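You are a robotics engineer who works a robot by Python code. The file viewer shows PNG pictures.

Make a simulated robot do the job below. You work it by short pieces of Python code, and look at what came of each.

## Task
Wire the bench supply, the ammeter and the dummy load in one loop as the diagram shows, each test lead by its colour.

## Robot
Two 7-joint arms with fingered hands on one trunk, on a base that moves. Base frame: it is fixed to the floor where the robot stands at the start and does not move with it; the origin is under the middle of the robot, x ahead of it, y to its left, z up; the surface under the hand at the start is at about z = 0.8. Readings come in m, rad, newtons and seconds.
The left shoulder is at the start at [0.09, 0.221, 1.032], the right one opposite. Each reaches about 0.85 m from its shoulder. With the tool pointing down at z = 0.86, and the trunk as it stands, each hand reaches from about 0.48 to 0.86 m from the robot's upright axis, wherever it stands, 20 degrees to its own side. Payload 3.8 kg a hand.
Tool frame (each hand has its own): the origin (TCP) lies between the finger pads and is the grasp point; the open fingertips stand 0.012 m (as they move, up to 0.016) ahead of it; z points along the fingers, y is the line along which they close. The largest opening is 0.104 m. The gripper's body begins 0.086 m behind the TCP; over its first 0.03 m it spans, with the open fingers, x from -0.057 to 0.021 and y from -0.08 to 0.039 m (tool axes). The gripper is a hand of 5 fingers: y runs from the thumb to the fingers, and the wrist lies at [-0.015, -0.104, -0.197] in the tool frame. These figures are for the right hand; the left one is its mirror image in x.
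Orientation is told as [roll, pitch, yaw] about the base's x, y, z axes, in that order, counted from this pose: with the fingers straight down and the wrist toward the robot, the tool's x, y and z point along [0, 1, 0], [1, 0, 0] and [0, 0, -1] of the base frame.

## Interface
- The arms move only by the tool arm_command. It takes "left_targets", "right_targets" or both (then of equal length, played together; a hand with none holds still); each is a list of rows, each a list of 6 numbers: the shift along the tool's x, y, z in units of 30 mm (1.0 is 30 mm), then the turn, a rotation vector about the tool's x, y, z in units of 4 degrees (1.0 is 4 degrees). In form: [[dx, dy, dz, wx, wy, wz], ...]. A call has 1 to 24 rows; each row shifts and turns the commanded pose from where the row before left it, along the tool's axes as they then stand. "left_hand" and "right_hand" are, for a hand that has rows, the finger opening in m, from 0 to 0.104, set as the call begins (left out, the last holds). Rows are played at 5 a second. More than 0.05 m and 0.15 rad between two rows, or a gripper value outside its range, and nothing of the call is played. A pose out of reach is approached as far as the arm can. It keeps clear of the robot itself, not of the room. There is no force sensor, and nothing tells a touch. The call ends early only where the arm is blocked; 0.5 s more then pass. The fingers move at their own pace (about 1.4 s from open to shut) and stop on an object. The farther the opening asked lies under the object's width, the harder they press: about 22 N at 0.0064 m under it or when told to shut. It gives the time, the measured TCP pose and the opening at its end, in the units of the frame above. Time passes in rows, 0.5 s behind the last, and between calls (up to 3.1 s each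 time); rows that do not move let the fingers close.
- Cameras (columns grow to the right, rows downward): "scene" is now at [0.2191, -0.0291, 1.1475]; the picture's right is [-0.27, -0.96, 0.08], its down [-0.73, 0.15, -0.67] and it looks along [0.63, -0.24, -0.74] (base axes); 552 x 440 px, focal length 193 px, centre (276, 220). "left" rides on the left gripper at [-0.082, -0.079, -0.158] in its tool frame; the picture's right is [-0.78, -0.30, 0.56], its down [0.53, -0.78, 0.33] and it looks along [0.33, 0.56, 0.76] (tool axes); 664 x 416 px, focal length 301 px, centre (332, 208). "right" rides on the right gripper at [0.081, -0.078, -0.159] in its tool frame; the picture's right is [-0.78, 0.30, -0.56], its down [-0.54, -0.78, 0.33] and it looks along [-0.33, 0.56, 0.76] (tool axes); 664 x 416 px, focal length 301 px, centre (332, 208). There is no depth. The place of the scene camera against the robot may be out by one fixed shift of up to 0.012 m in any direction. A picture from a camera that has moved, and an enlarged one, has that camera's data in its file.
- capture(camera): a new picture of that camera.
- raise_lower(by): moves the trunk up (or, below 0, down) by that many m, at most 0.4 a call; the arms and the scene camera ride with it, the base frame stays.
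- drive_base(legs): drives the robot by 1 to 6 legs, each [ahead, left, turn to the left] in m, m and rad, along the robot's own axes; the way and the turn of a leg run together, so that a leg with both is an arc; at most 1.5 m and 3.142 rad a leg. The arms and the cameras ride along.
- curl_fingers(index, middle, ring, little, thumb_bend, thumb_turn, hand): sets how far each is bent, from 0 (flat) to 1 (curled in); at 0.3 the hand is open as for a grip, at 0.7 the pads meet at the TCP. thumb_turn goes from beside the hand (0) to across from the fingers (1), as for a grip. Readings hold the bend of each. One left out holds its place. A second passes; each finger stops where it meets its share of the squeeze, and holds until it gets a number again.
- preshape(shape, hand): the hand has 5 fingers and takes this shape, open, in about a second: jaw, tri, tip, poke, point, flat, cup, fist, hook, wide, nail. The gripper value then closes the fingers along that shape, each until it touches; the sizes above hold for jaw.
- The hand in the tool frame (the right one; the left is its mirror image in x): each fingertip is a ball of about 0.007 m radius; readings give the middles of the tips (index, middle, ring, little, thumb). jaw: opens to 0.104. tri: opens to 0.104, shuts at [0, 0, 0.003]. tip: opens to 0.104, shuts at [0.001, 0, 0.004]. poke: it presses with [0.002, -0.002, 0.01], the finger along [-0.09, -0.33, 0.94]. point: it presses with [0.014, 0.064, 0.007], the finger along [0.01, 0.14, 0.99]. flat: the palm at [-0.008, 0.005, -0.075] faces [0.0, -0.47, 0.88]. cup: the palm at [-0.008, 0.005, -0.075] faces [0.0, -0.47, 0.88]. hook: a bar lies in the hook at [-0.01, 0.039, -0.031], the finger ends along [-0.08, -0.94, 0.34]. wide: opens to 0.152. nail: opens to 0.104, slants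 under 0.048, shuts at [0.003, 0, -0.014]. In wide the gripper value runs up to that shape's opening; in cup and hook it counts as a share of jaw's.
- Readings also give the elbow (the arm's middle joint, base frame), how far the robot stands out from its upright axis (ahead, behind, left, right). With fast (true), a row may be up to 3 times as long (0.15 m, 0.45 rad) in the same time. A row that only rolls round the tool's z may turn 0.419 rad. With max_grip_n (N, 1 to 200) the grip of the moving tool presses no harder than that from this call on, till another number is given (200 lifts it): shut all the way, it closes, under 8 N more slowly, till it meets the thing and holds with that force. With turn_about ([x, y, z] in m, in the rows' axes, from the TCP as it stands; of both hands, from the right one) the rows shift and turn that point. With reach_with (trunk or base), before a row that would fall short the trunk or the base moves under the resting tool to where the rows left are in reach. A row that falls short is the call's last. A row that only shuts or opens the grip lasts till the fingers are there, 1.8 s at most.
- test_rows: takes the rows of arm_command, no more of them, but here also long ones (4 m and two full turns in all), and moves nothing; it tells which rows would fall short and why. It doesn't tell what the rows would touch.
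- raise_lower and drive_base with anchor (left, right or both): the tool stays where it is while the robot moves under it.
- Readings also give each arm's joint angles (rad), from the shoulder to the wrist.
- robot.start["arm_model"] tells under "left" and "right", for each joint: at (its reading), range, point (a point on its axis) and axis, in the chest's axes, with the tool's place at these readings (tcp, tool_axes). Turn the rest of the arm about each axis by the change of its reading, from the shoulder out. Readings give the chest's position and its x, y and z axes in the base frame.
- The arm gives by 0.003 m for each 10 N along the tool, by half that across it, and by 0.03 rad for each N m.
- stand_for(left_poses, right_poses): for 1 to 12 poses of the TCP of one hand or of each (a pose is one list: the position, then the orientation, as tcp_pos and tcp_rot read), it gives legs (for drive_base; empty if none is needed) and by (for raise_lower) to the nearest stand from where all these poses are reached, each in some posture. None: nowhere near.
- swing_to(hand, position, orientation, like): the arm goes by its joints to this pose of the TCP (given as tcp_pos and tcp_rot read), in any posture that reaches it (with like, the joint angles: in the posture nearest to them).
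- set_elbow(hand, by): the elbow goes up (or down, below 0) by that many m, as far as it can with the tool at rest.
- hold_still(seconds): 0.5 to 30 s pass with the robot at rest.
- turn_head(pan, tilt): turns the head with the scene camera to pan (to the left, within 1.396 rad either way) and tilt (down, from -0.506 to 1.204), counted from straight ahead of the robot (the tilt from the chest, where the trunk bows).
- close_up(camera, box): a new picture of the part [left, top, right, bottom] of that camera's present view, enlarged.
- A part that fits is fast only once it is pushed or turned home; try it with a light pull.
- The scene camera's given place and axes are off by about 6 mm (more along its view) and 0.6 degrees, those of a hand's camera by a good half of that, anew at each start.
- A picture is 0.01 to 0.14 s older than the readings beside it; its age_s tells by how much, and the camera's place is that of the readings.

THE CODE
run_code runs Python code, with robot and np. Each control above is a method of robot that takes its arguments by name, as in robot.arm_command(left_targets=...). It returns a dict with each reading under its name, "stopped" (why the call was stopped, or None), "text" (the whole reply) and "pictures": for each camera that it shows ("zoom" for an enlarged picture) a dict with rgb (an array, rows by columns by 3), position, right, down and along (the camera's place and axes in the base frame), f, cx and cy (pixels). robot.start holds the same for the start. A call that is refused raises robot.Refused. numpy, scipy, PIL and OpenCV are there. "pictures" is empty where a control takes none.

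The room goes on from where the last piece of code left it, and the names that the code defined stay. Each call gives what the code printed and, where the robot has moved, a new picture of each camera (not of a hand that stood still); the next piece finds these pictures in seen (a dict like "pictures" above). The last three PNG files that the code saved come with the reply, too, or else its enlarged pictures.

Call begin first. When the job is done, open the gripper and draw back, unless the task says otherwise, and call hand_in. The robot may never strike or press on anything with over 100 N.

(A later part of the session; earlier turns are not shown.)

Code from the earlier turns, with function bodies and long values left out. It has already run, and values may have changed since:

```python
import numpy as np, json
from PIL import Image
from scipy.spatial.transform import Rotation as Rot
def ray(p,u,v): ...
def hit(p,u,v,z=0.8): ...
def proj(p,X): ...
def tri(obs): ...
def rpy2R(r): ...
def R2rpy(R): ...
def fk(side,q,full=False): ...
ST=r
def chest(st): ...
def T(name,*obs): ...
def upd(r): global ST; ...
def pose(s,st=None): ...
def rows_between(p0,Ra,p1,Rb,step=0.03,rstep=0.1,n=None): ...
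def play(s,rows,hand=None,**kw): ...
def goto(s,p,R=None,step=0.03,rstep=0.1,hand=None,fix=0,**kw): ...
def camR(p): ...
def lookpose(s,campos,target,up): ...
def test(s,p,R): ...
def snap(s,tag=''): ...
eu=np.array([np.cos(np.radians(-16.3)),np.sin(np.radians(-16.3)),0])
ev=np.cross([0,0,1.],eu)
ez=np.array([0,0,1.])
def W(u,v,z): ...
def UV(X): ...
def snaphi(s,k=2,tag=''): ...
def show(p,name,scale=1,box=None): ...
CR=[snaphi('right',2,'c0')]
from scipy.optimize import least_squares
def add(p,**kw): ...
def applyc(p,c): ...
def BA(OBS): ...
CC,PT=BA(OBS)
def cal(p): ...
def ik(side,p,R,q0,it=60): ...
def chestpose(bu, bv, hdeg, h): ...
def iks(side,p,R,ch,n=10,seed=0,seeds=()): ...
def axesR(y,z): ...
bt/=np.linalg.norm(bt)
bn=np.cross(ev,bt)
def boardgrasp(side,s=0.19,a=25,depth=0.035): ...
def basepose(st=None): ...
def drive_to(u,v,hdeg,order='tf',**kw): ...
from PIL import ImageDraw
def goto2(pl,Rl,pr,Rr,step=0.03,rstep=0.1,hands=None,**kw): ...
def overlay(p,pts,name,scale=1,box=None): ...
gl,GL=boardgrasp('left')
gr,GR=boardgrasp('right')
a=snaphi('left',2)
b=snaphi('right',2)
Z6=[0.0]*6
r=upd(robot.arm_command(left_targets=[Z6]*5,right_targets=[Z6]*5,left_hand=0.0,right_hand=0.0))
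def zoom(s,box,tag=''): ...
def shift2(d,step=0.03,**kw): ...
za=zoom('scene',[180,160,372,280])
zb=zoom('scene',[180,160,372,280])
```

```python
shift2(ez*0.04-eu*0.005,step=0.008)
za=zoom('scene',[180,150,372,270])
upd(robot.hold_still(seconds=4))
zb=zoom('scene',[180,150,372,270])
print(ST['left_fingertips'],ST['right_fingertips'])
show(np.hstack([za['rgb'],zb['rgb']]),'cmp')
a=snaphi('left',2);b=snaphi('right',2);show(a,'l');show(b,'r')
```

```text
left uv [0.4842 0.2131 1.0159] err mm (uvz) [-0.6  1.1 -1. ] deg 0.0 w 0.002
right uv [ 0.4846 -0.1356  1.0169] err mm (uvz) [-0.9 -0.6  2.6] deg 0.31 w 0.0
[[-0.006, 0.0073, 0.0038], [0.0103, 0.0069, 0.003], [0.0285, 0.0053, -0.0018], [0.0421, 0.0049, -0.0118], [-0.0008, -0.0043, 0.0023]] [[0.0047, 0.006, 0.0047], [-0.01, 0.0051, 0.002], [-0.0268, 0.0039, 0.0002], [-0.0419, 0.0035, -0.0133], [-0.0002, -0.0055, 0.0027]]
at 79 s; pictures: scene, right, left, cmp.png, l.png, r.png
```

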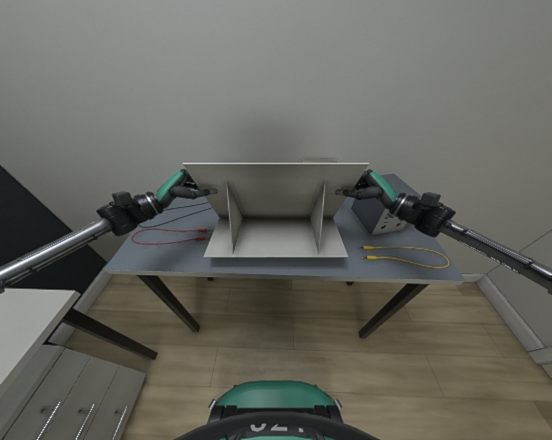

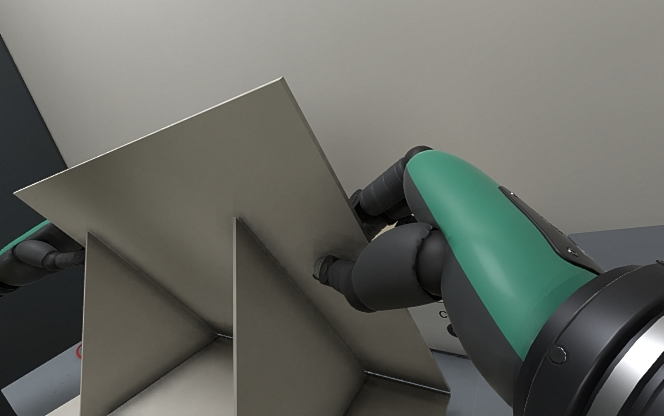

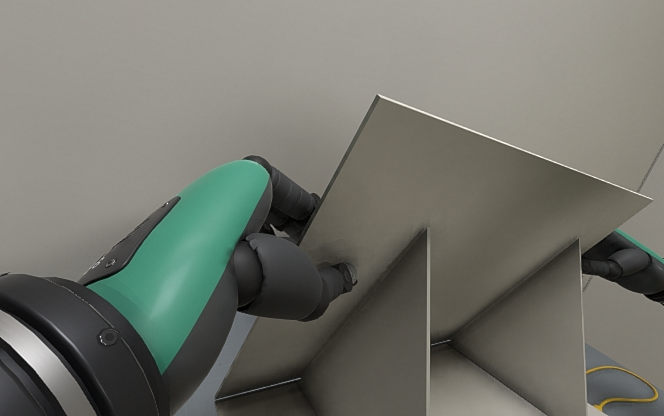

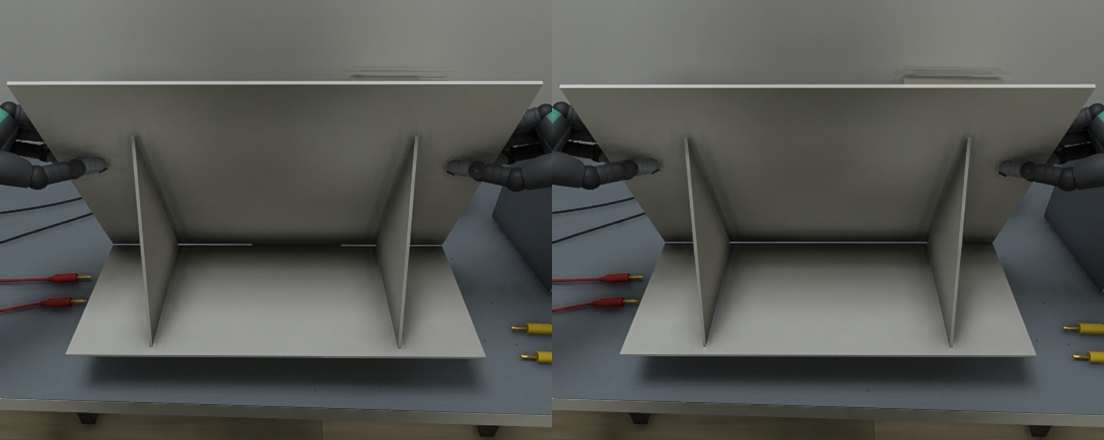

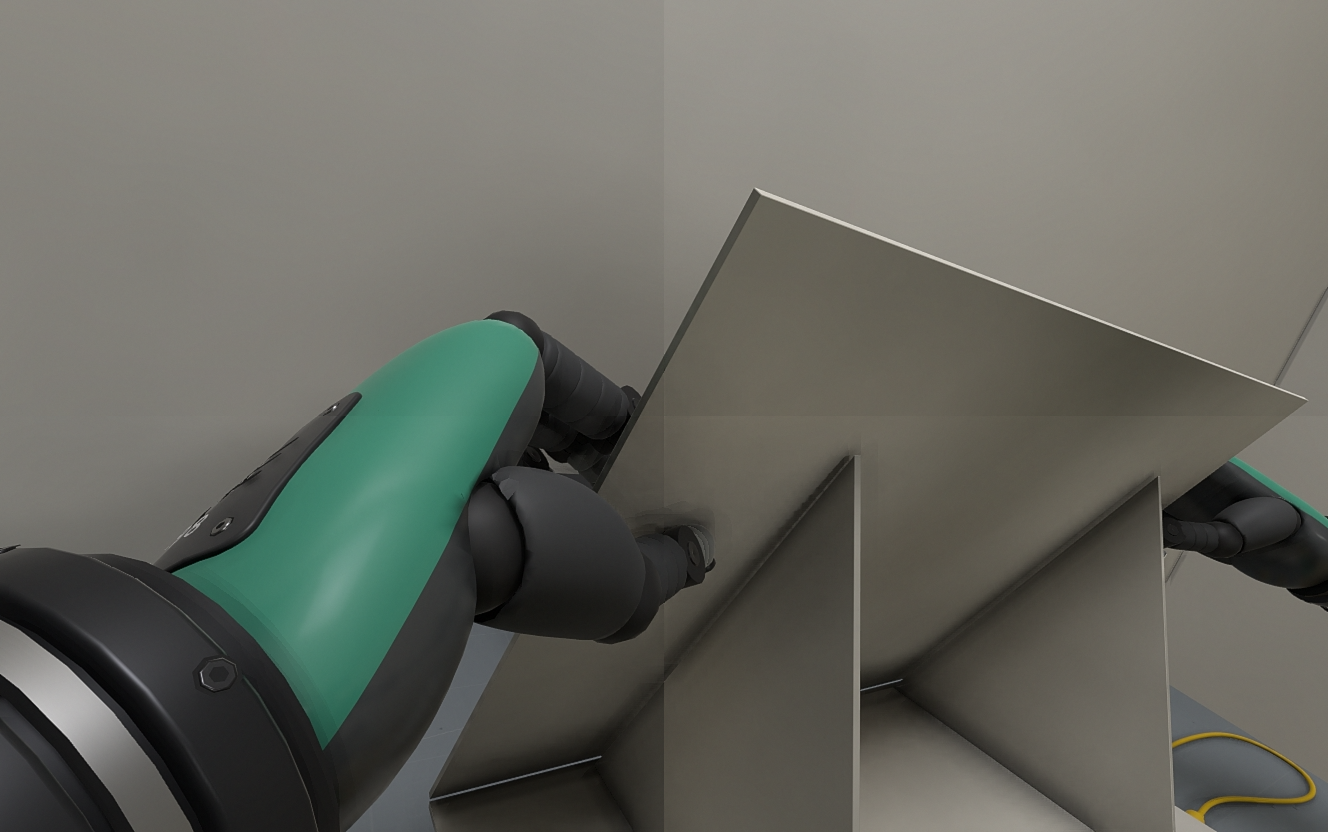

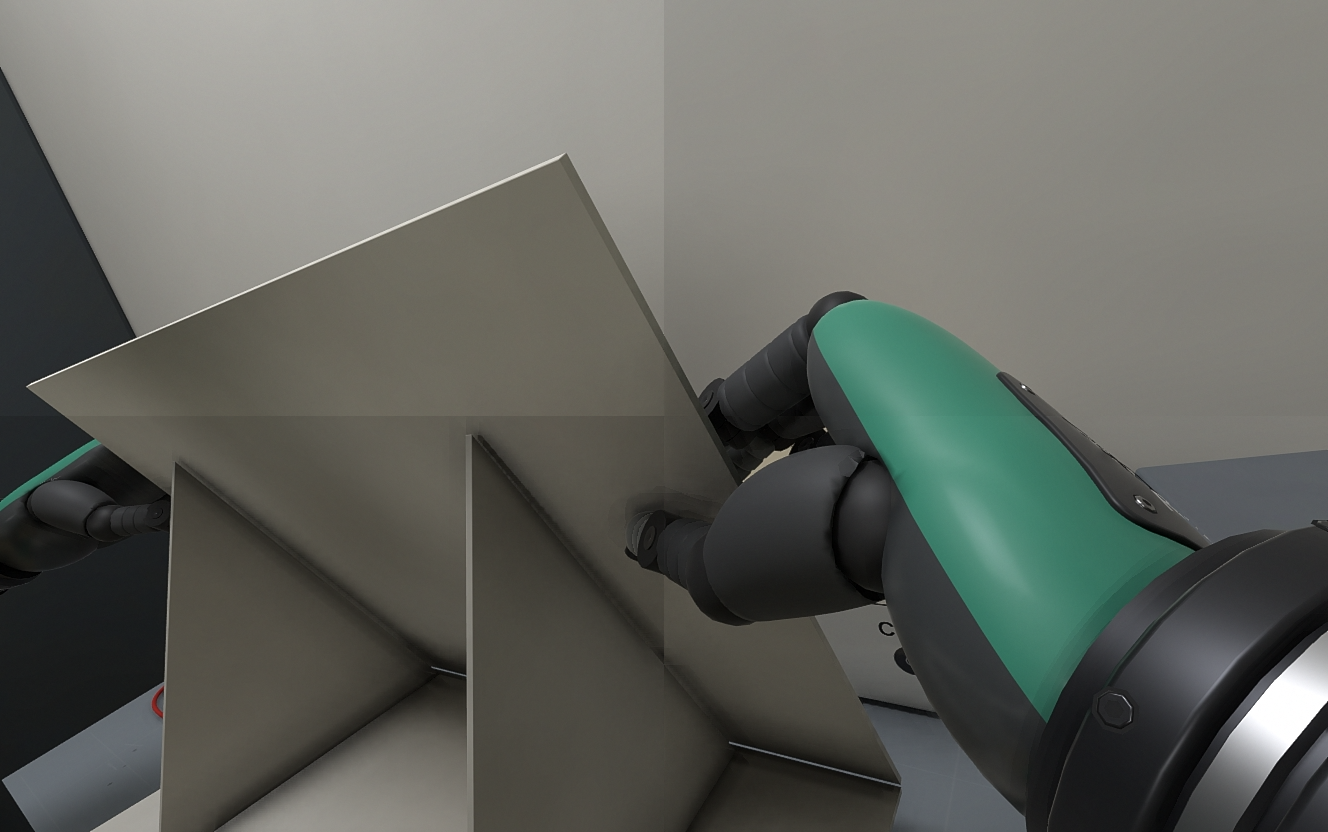

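```python
def boardfit(obs):
    # obs: list of (pic,name,u,v); fits the rigid motion of the board from its start place
    c=(PT['bBL']+PT['bBR'])/2+bt*0.19
    def tf(x,X): return c+x[:3]+Rot.from_rotvec(x[3:]).as_matrix()@(X-c)
    best=None
    mid=(pose('left')[0]+pose('right')[0])/2
    x0=np.concatenate([mid-c,[0,0,np.radians(basepose()[2])]])
    s=least_squares(lambda x:np.concatenate([proj(cal(p),tf(x,BP[n]))-[u,v] for p,n,u,v in obs]),x0)
    return {k:tf(s.x,X) for k,X in BP.items()},s.x,np.abs(s.fun).max()
b0=W(0.589,0.0405,0.807)
BP={'TL':b0+ev*0.21+bt*0.30,'TR':b0-ev*0.21+bt*0.30,'BL':b0+ev*0.21,'BR':b0-ev*0.21,'FL':W(0.397,0.2505,0.806),'FR':W(0.397,-0.1695,0.806)}
B,x,e=boardfit([(a,'TL',755,189),(a,'TR',1307,400),(a,'BL',430,797),(b,'TR',566,153),(b,'TL',27,385),(b,'BR',900,781)])
print({k:UV(v) for k,v in B.items()},UV(x[:3]),np.degrees(UV(x[3:])),e)
print('bin foot',UV(hit(cal(CR[3]),213,780,0)),UV(hit(cal(CR[3]),185,730,0)),'drawers',UV(hit(cal(CR[3]),279,604,0)),UV(hit(cal(CR[3]),410,495,0)))
l0=snap('left');r0=snap('right')
shift2(ez*0.06,step=0.012)
drive_to(-0.30,0.04,0)
l1=snap('left');r1=snap('right')
show(np.vstack([np.hstack([l0['rgb'],r0['rgb']]),np.hstack([l1['rgb'],r1['rgb']])]),'cmp')
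print(ST['left_width'],ST['right_width'])
```

```text
{'TL': array([0.4458, 0.2524, 1.1151]), 'TR': array([ 0.4451, -0.1676,  1.1193]), 'BL': array([0.5568, 0.2492, 0.8363]), 'BR': array([ 0.556 , -0.1708,  0.8405]), 'FL': array([0.3668, 0.2498, 0.8642]), 'FR': array([ 0.3661, -0.1702,  0.8684])} [-0.0066  0.0006  0.044 ] [-0.5644  8.6367 -0.1442] 5.6185344397765675
bin foot [-0.5507  0.5387  0.    ] [-0.5531  0.6789  0.    ] drawers [-0.239   0.7573 -0.    ] [0.1562 0.7344 0.    ]
left uv [0.4835 0.2116 1.0759] err mm (uvz) [-0.5 -1.1  0. ] deg 0.0 w 0.0002
right uv [ 0.4859 -0.1354  1.0746] err mm (uvz) [-0.4 -0.2 -0.7] deg 0.0 w 0.0
base [-0.2996  0.0375  0.4291]
0.0 0.0
at 83 s; pictures: scene, right, left, cmp.png
```

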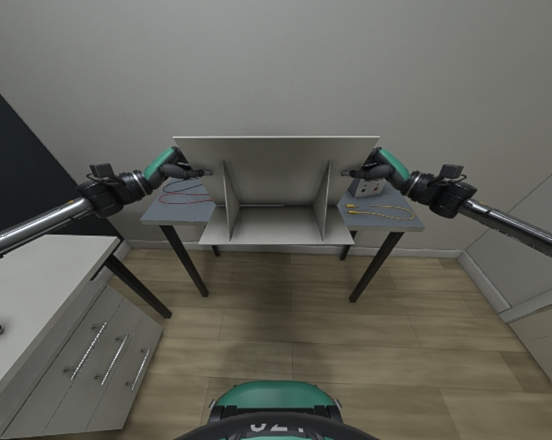

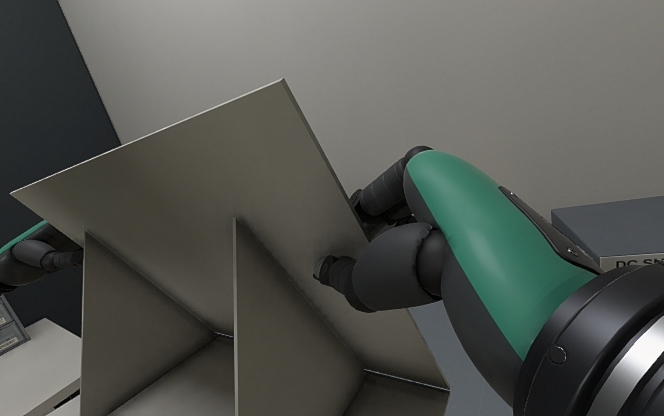

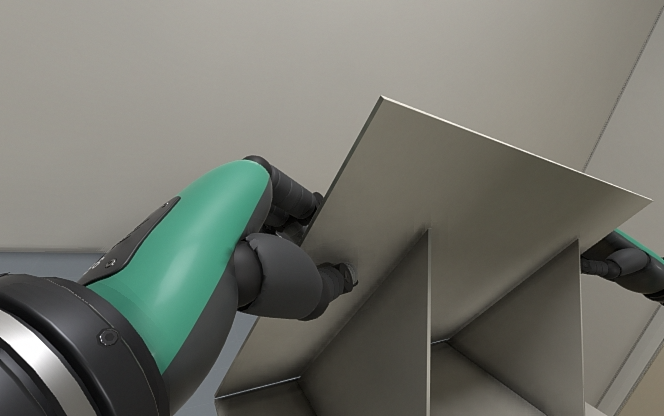

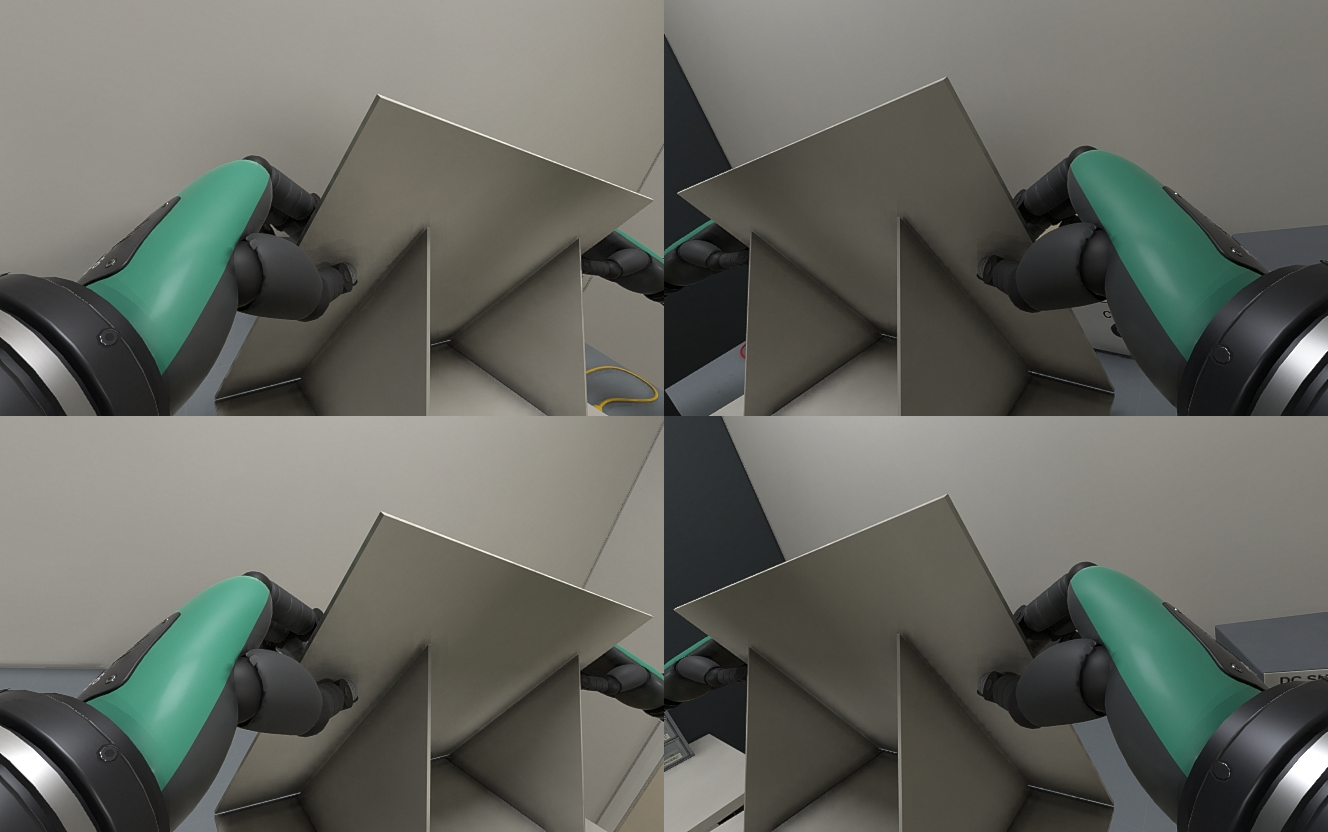

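```python
drive_to(-0.33,0.03,45,order='ft')
drive_to(-0.33,0.03,89,order='ft')
print(ST['left_width'],ST['right_width'])
z=zoom('scene',[110,100,442,364])
```

```text
base [-0.3285  0.0315 45.4636]
base [-0.3313  0.028  88.4927]
0.0 0.0
at 89 s; pictures: scene, right, left, 167_zoom.png
```

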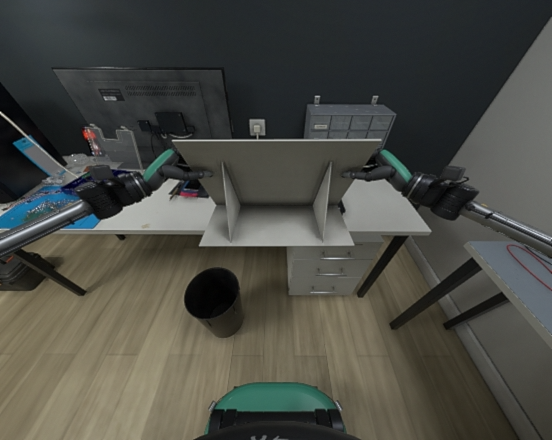

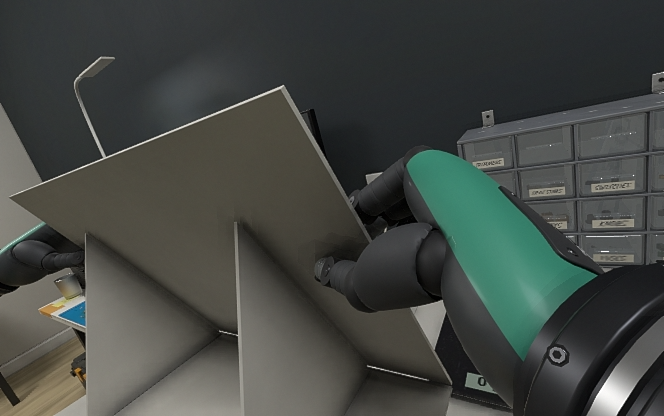

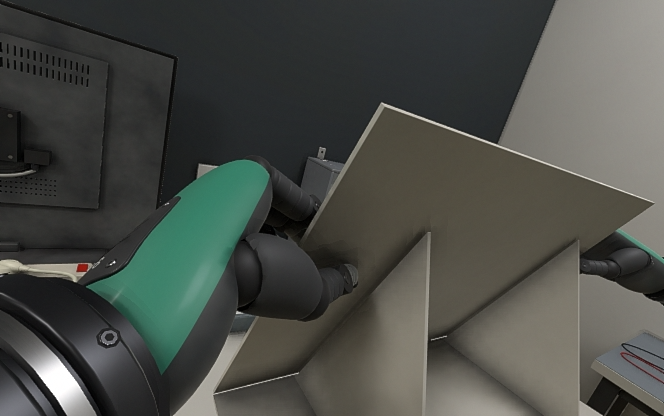

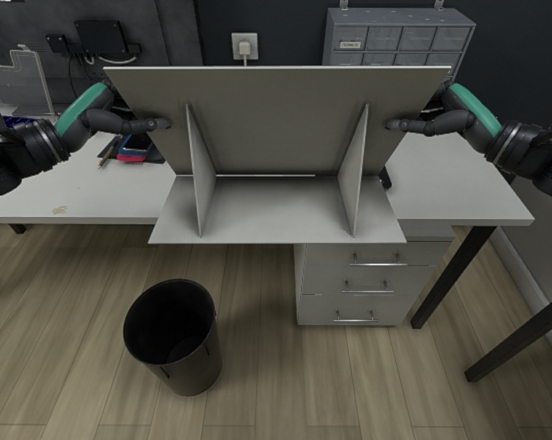

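```python
for uv in ((172,364),(215,330),(123,333),(175,279)): print('rim',UV(hit(z,*uv,0.3)))
print('binfoot',UV(hit(z,190,396,0)),'desk edge',UV(hit(z,50,218,0.755)),UV(hit(z,532,221,0.755)), 'basefront',UV(hit(seen['scene'],275,382,0.3)),UV(hit(seen['scene'],275,382,0.2)))
drive_to(-0.385,0.13,88.5,order='ft')
upd(robot.raise_lower(by=-0.06))
a,A=pose('left');b,B_=pose('right');mid=UV((a+b)/2);print(mid,UV(a),UV(b))
d=W(-0.412-mid[0],0.758-mid[1],0)
shift2(d,step=0.012)
a=snaphi('left',2);b=snaphi('right',2);show(a,'l');show(b,'r');z=zoom('scene',[110,100,442,364]);show(z,'s')
```

```text
rim [-0.6304  0.5061  0.3   ]
rim [-0.5124  0.606   0.3   ]
rim [-0.8068  0.604   0.3   ]
rim [-0.6787  0.7979  0.3   ]
binfoot [-0.6312  0.4948  0.    ] desk edge [-0.8564  0.6925  0.755 ] [0.2963 0.6528 0.755 ] basefront [-0.3283  0.2546  0.3   ] [-0.3285  0.2635  0.2   ]
base [-0.3847  0.1303 88.4354]
[-0.3642  0.6956  1.0165] [-0.538   0.6988  1.0166] [-0.1904  0.6923  1.0164]
left uv [-0.5851  0.7616  1.0161] err mm (uvz) [ 0.7  0.4 -0.5] deg 0.24 w 0.0007
right uv [-0.2391  0.7534  1.0167] err mm (uvz) [-0.9 -1.4  0.3] deg 0.31 w 0.0
at 94 s; pictures: scene, right, left, l.png, r.png, s.png
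```

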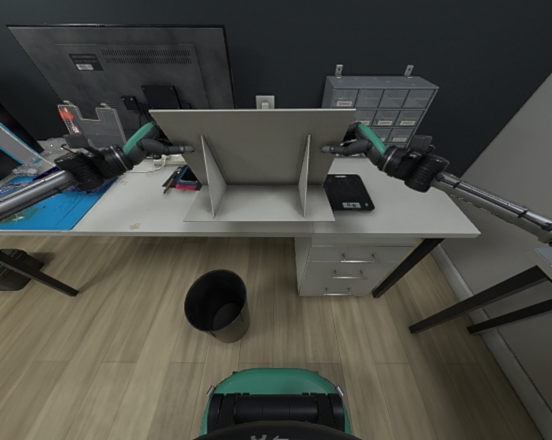

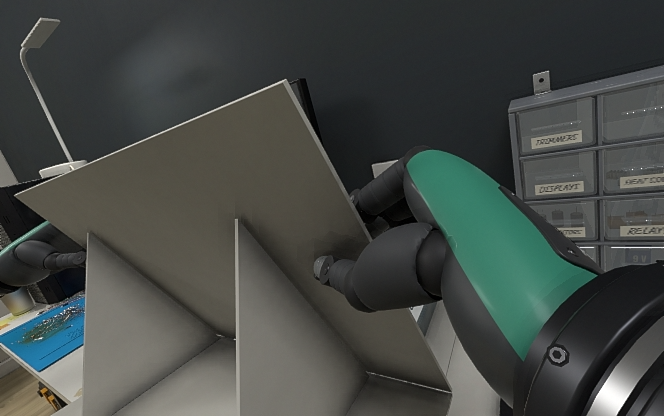

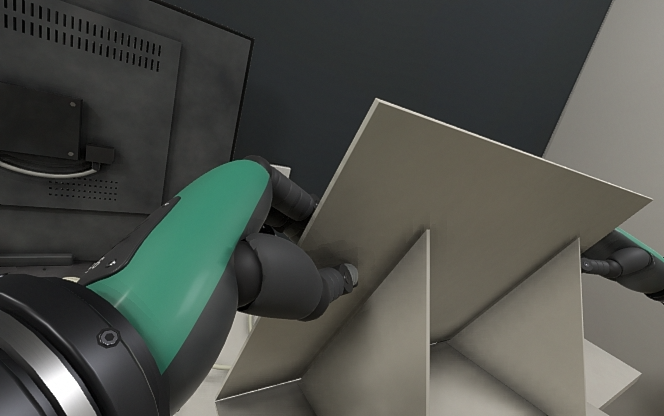

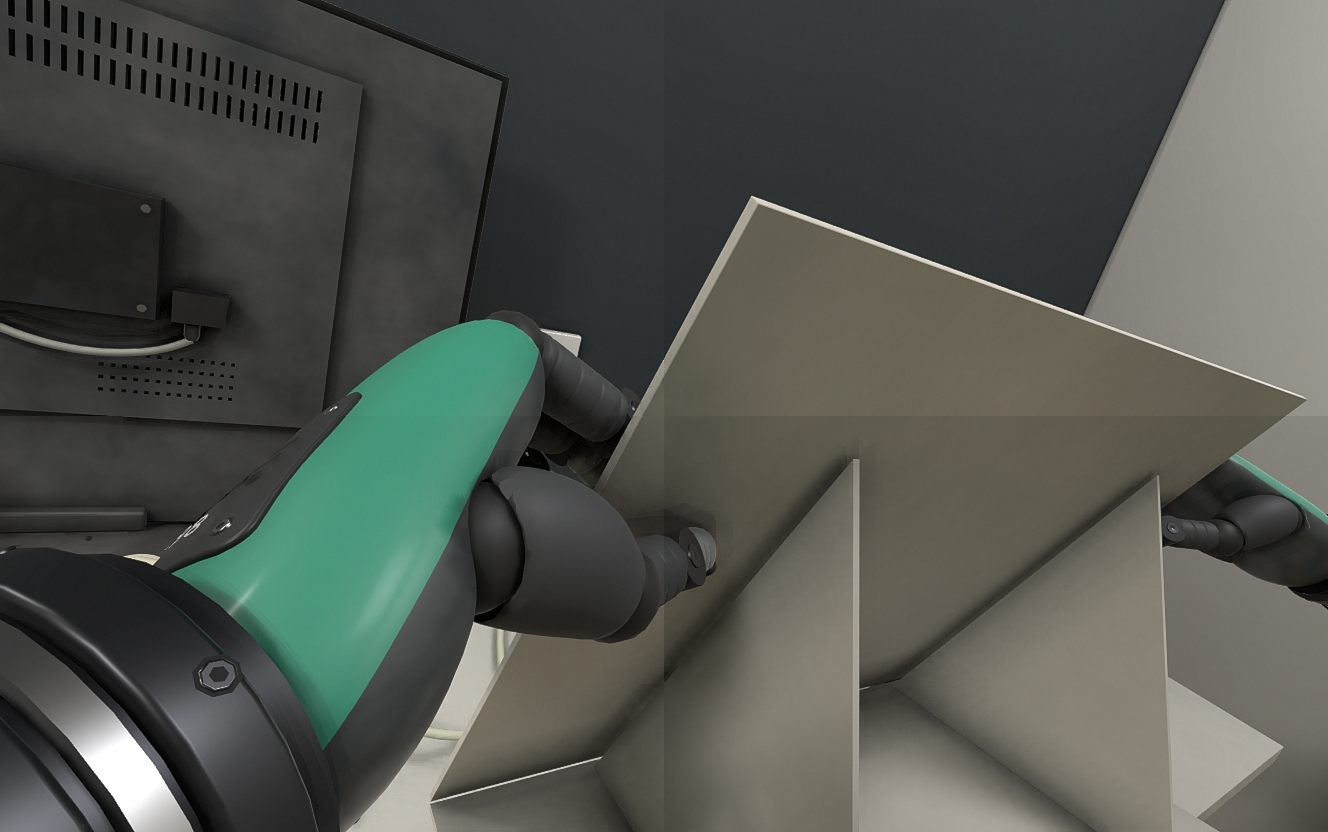

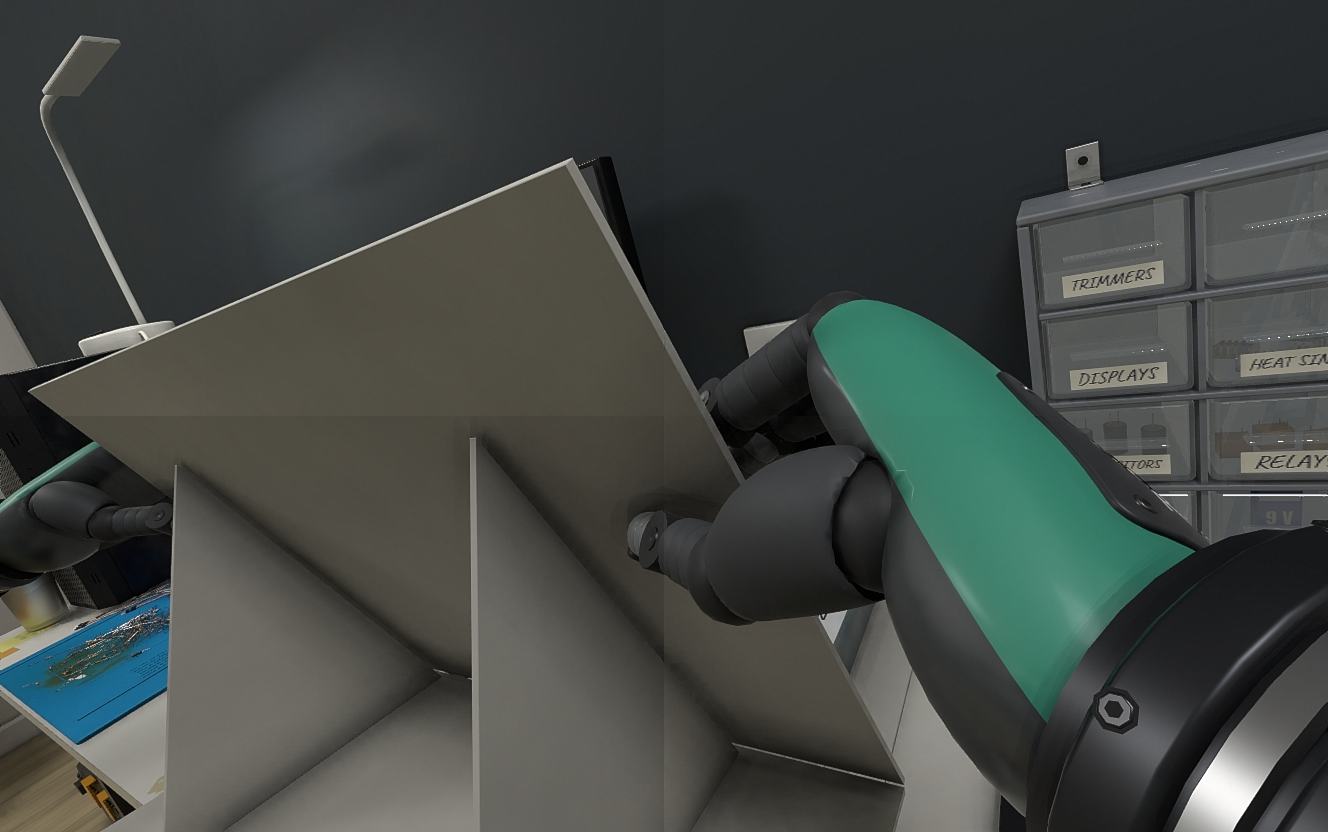

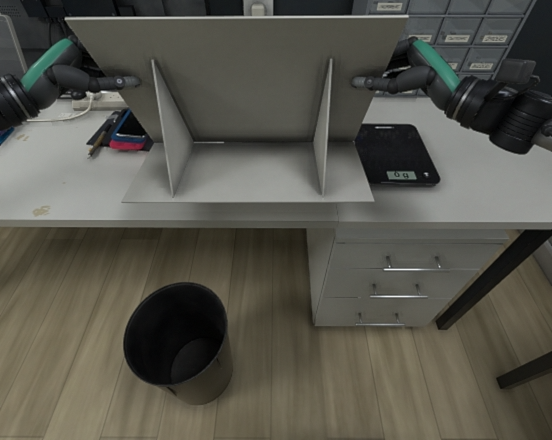

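```python
shift2(W(-0.012,0.004,-0.05),step=0.01)
zs=[zoom('scene',[160,100,392,285])]
shift2(ez*(0.942-pose('left')[0][2]),step=0.005)
zs.append(zoom('scene',[160,100,392,285]))
shift2(ez*(0.931-pose('left')[0][2]),step=0.003)
zs.append(zoom('scene',[160,100,392,285]))
show(np.hstack([z['rgb'] for z in zs]),'cmp')
```

```text
left uv [-0.5985  0.7672  0.9647] err mm (uvz) [-1.4  1.6 -1.4] deg 0.13 w 0.0
right uv [-0.2502  0.758   0.9638] err mm (uvz) [ 0.8  0.7 -2.9] deg 0.11 w 0.0
left uv [-0.5986  0.7675  0.9432] err mm (uvz) [-0.1  0.4  1.2] deg 0.13 w 0.0
right uv [-0.2504  0.7566  0.9416] err mm (uvz) [-0.2 -1.4  0.5] deg 0.16 w 0.0
left uv [-0.5977  0.7654  0.9318] err mm (uvz) [ 0.8 -2.2  0.8] deg 0.08 w 0.0
right uv [-0.2502  0.757   0.9307] err mm (uvz) [0.2 0.4 1.3] deg 0.11 w 0.0
at 99 s; pictures: scene, right, left, cmp.png
```

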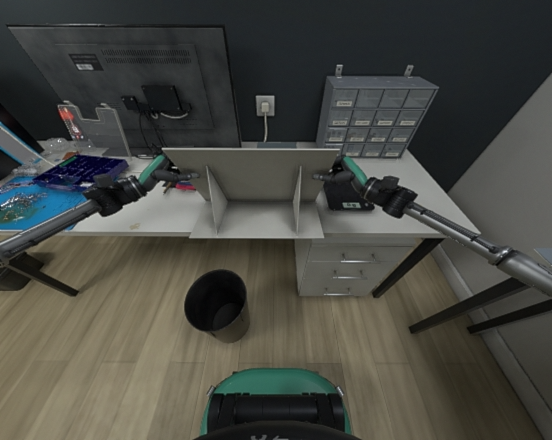

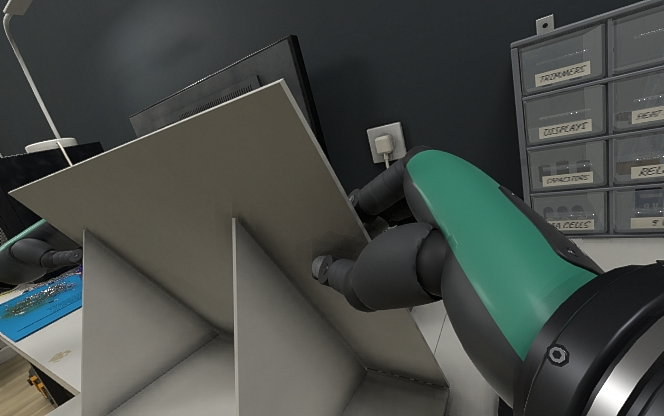

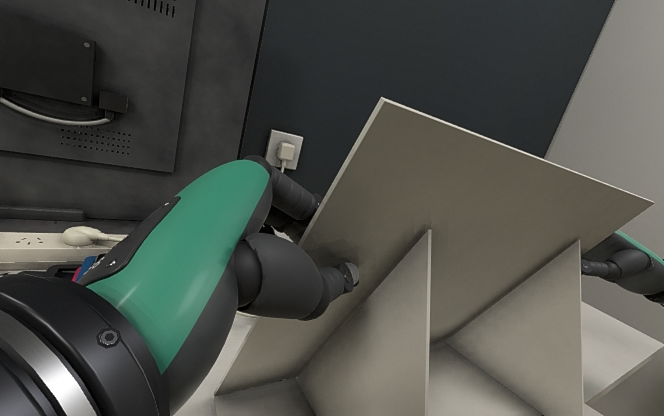

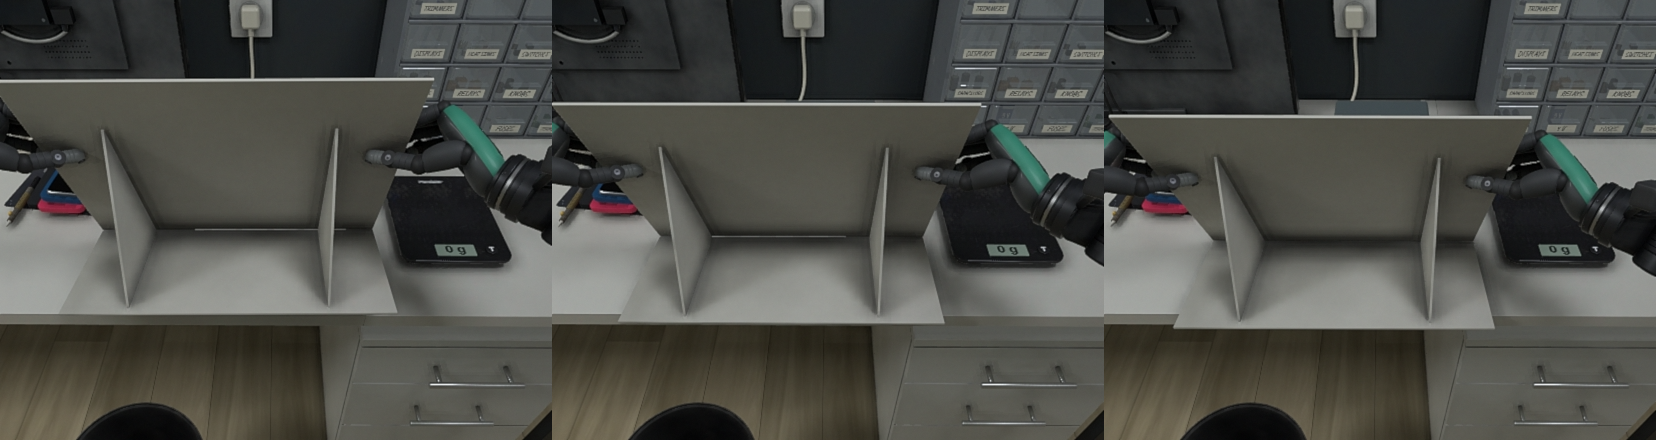

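```python
shift2(W(0,0.004,0.008),step=0.004)
shift2(W(0,0.018,0.0),step=0.005)
shift2(ez*(0.931-pose('left')[0][2]),step=0.003)
zs=[zoom('scene',[160,100,392,285])]
shift2(W(0,-0.012,-0.0065),step=0.003)
zs.append(zoom('scene',[160,100,392,285]))
shift2(W(0,-0.012,-0.0065),step=0.003)
zs.append(zoom('scene',[160,100,392,285]))
show(np.hstack([z['rgb'] for z in zs]),'cmp')
a=snaphi('left',2);b=snaphi('right',2);show(a,'l');show(b,'r')
```

```text
left uv [-0.5959  0.7691  0.9392] err mm (uvz) [ 1.8 -0.3 -0.6] deg 0.27 w 0.0
right uv [-0.2499  0.763   0.9396] err mm (uvz) [0.3 2.  0.9] deg 0.11 w 0.0
left uv [-0.5966  0.7856  0.9388] err mm (uvz) [-0.7 -1.4 -0.4] deg 0.11 w 0.0
right uv [-0.2514  0.7804  0.9376] err mm (uvz) [-1.5 -0.6 -2. ] deg 0.0 w 0.0
left uv [-0.5971  0.7868  0.9326] err mm (uvz) [-0.6  1.2  1.6] deg 0.18 w 0.0
right uv [-0.2499  0.7808  0.9294] err mm (uvz) [ 1.5  0.4 -0.4] deg 0.0 w 0.0
left uv [-0.5955  0.7753  0.9283] err mm (uvz) [1.6 0.5 2.2] deg 0.29 w 0.0
right uv [-0.2495  0.768   0.9242] err mm (uvz) [ 0.4 -0.8  1.3] deg 0.35 w 0.0
left uv [-0.5982  0.7639  0.9232] err mm (uvz) [-2.6  0.6  1.4] deg 0.13 w 0.0
right uv [-0.2499  0.756   0.9204] err mm (uvz) [-0.4 -0.   2.7] deg 0.29 w 0.0
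at 105 s; pictures: scene, right, left, cmp.png, l.png, r.png
```

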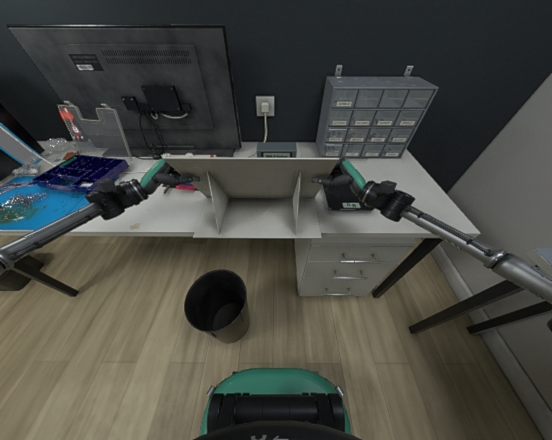

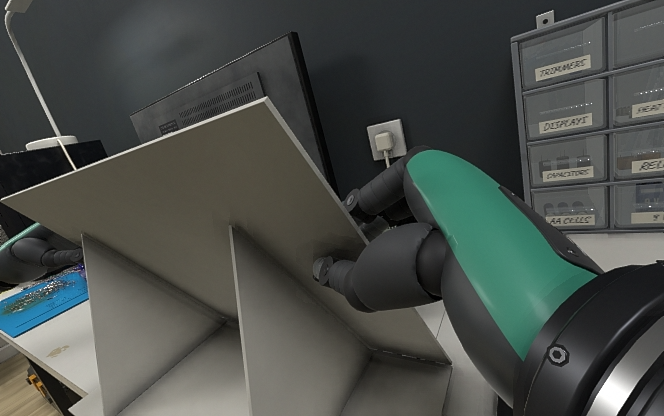

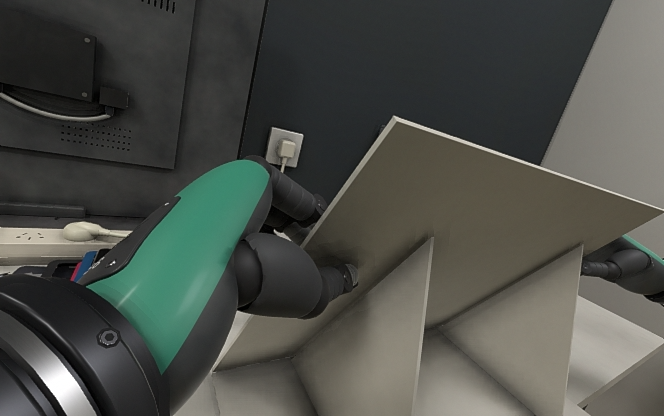

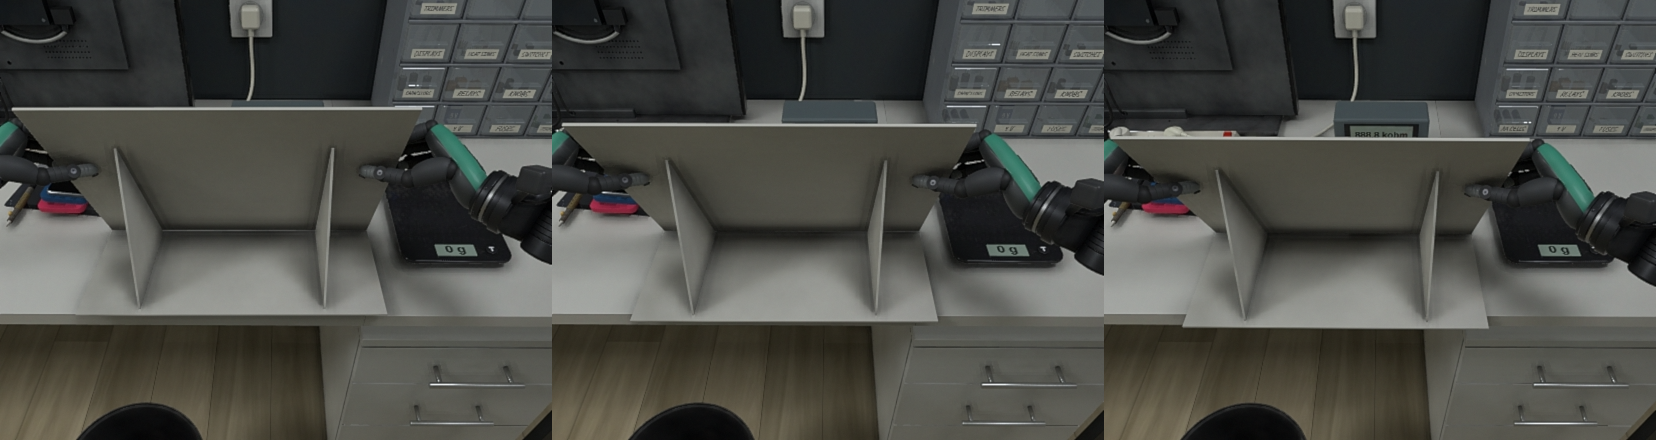

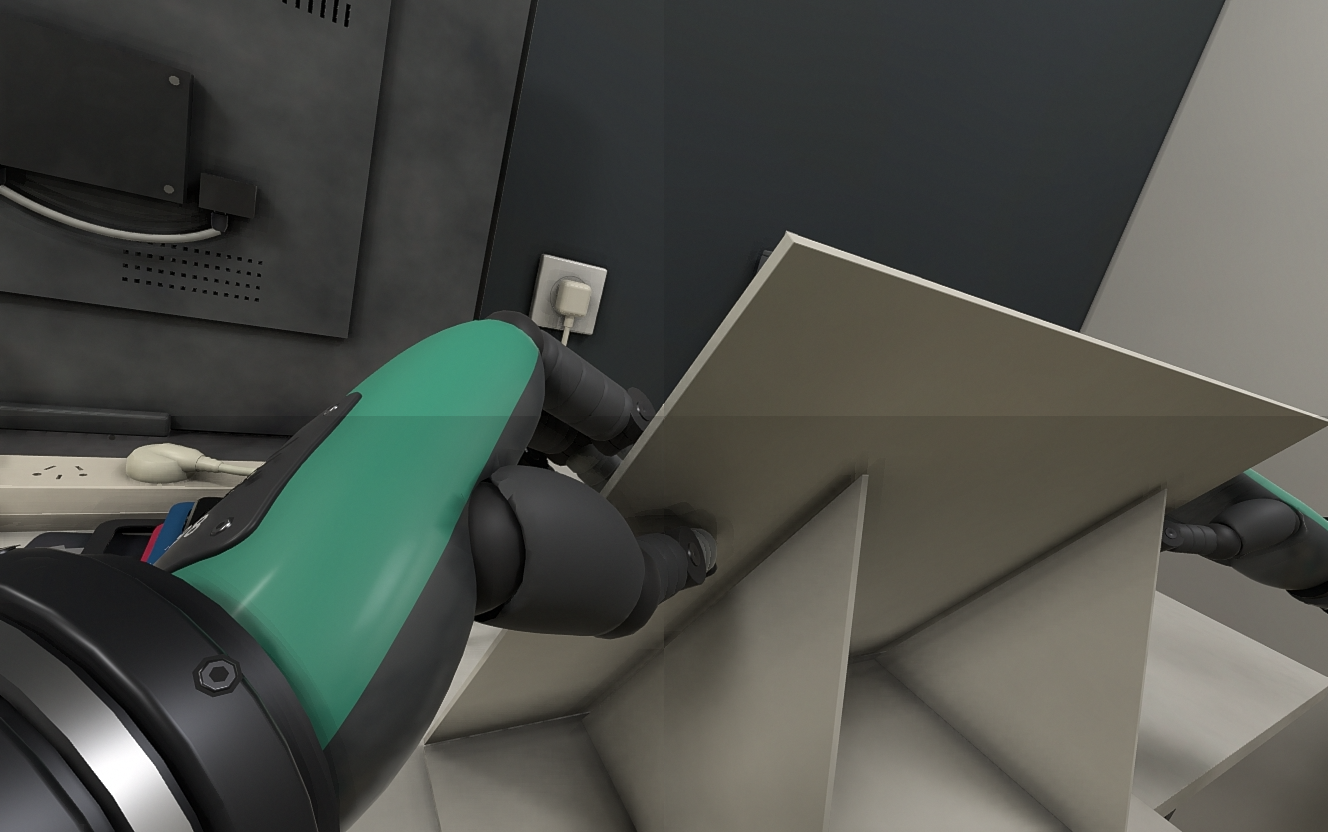

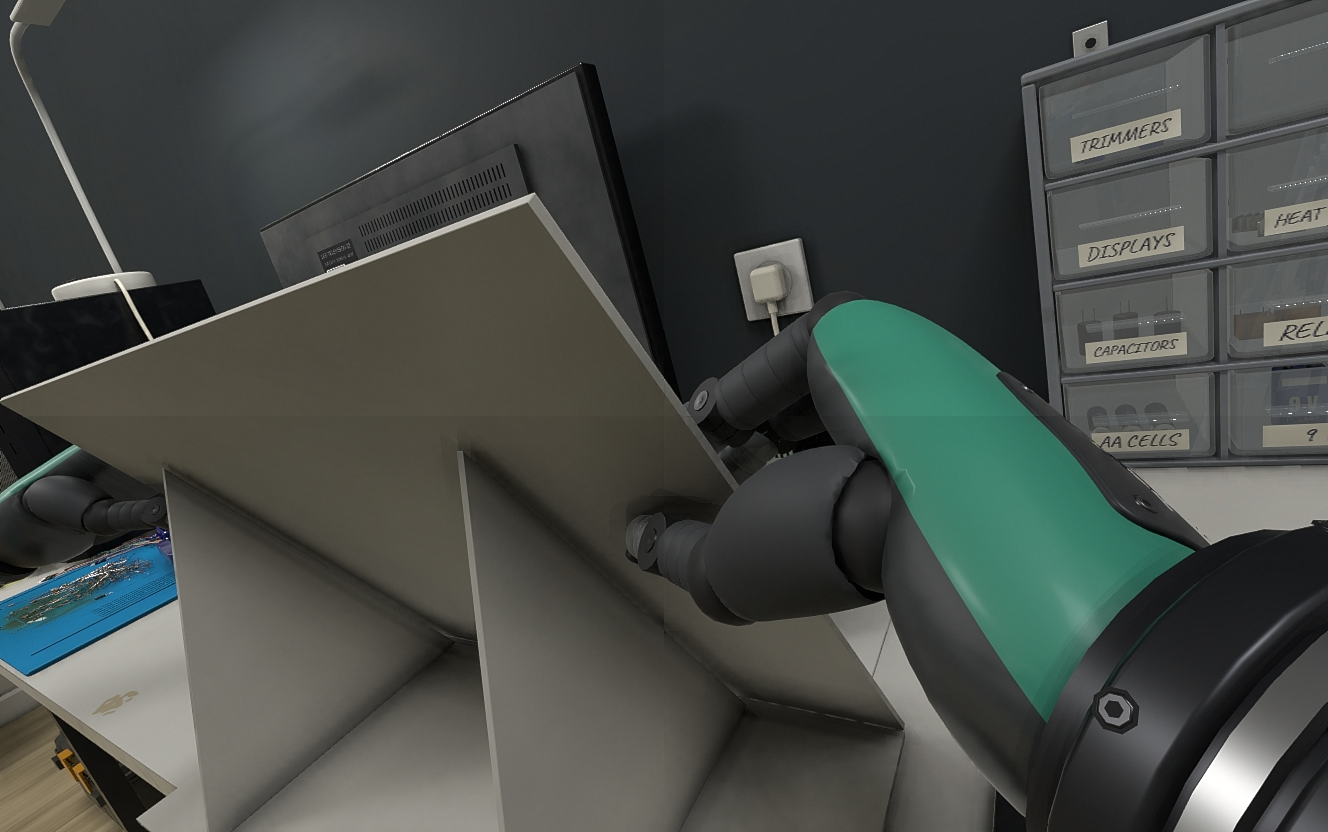

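```python
PARK={s:pose(s) for s in ('left','right')}; PARKBASE=basepose(); PARKQ={s:ST[s+'_joint angles'] for s in ('left','right')}; PARKTR=ST['trunk travel left (down, up)']
z0=zoom('scene',[160,100,392,285])
upd(robot.arm_command(left_targets=[Z6]*4,right_targets=[Z6]*4,left_hand=0.018,right_hand=0.018))
z1_=zoom('scene',[160,100,392,285])
upd(robot.arm_command(left_targets=[Z6]*5,right_targets=[Z6]*5,left_hand=0.05,right_hand=0.05))
z2_=zoom('scene',[160,100,392,285])
show(np.hstack([z['rgb'] for z in (z0,z1_,z2_)]),'cmp')
print(PARKBASE,PARKTR)
```

```text
[-0.3847  0.1304 88.4354] [-0.22, 0.237]
at 109 s; pictures: scene, right, left, cmp.png
```

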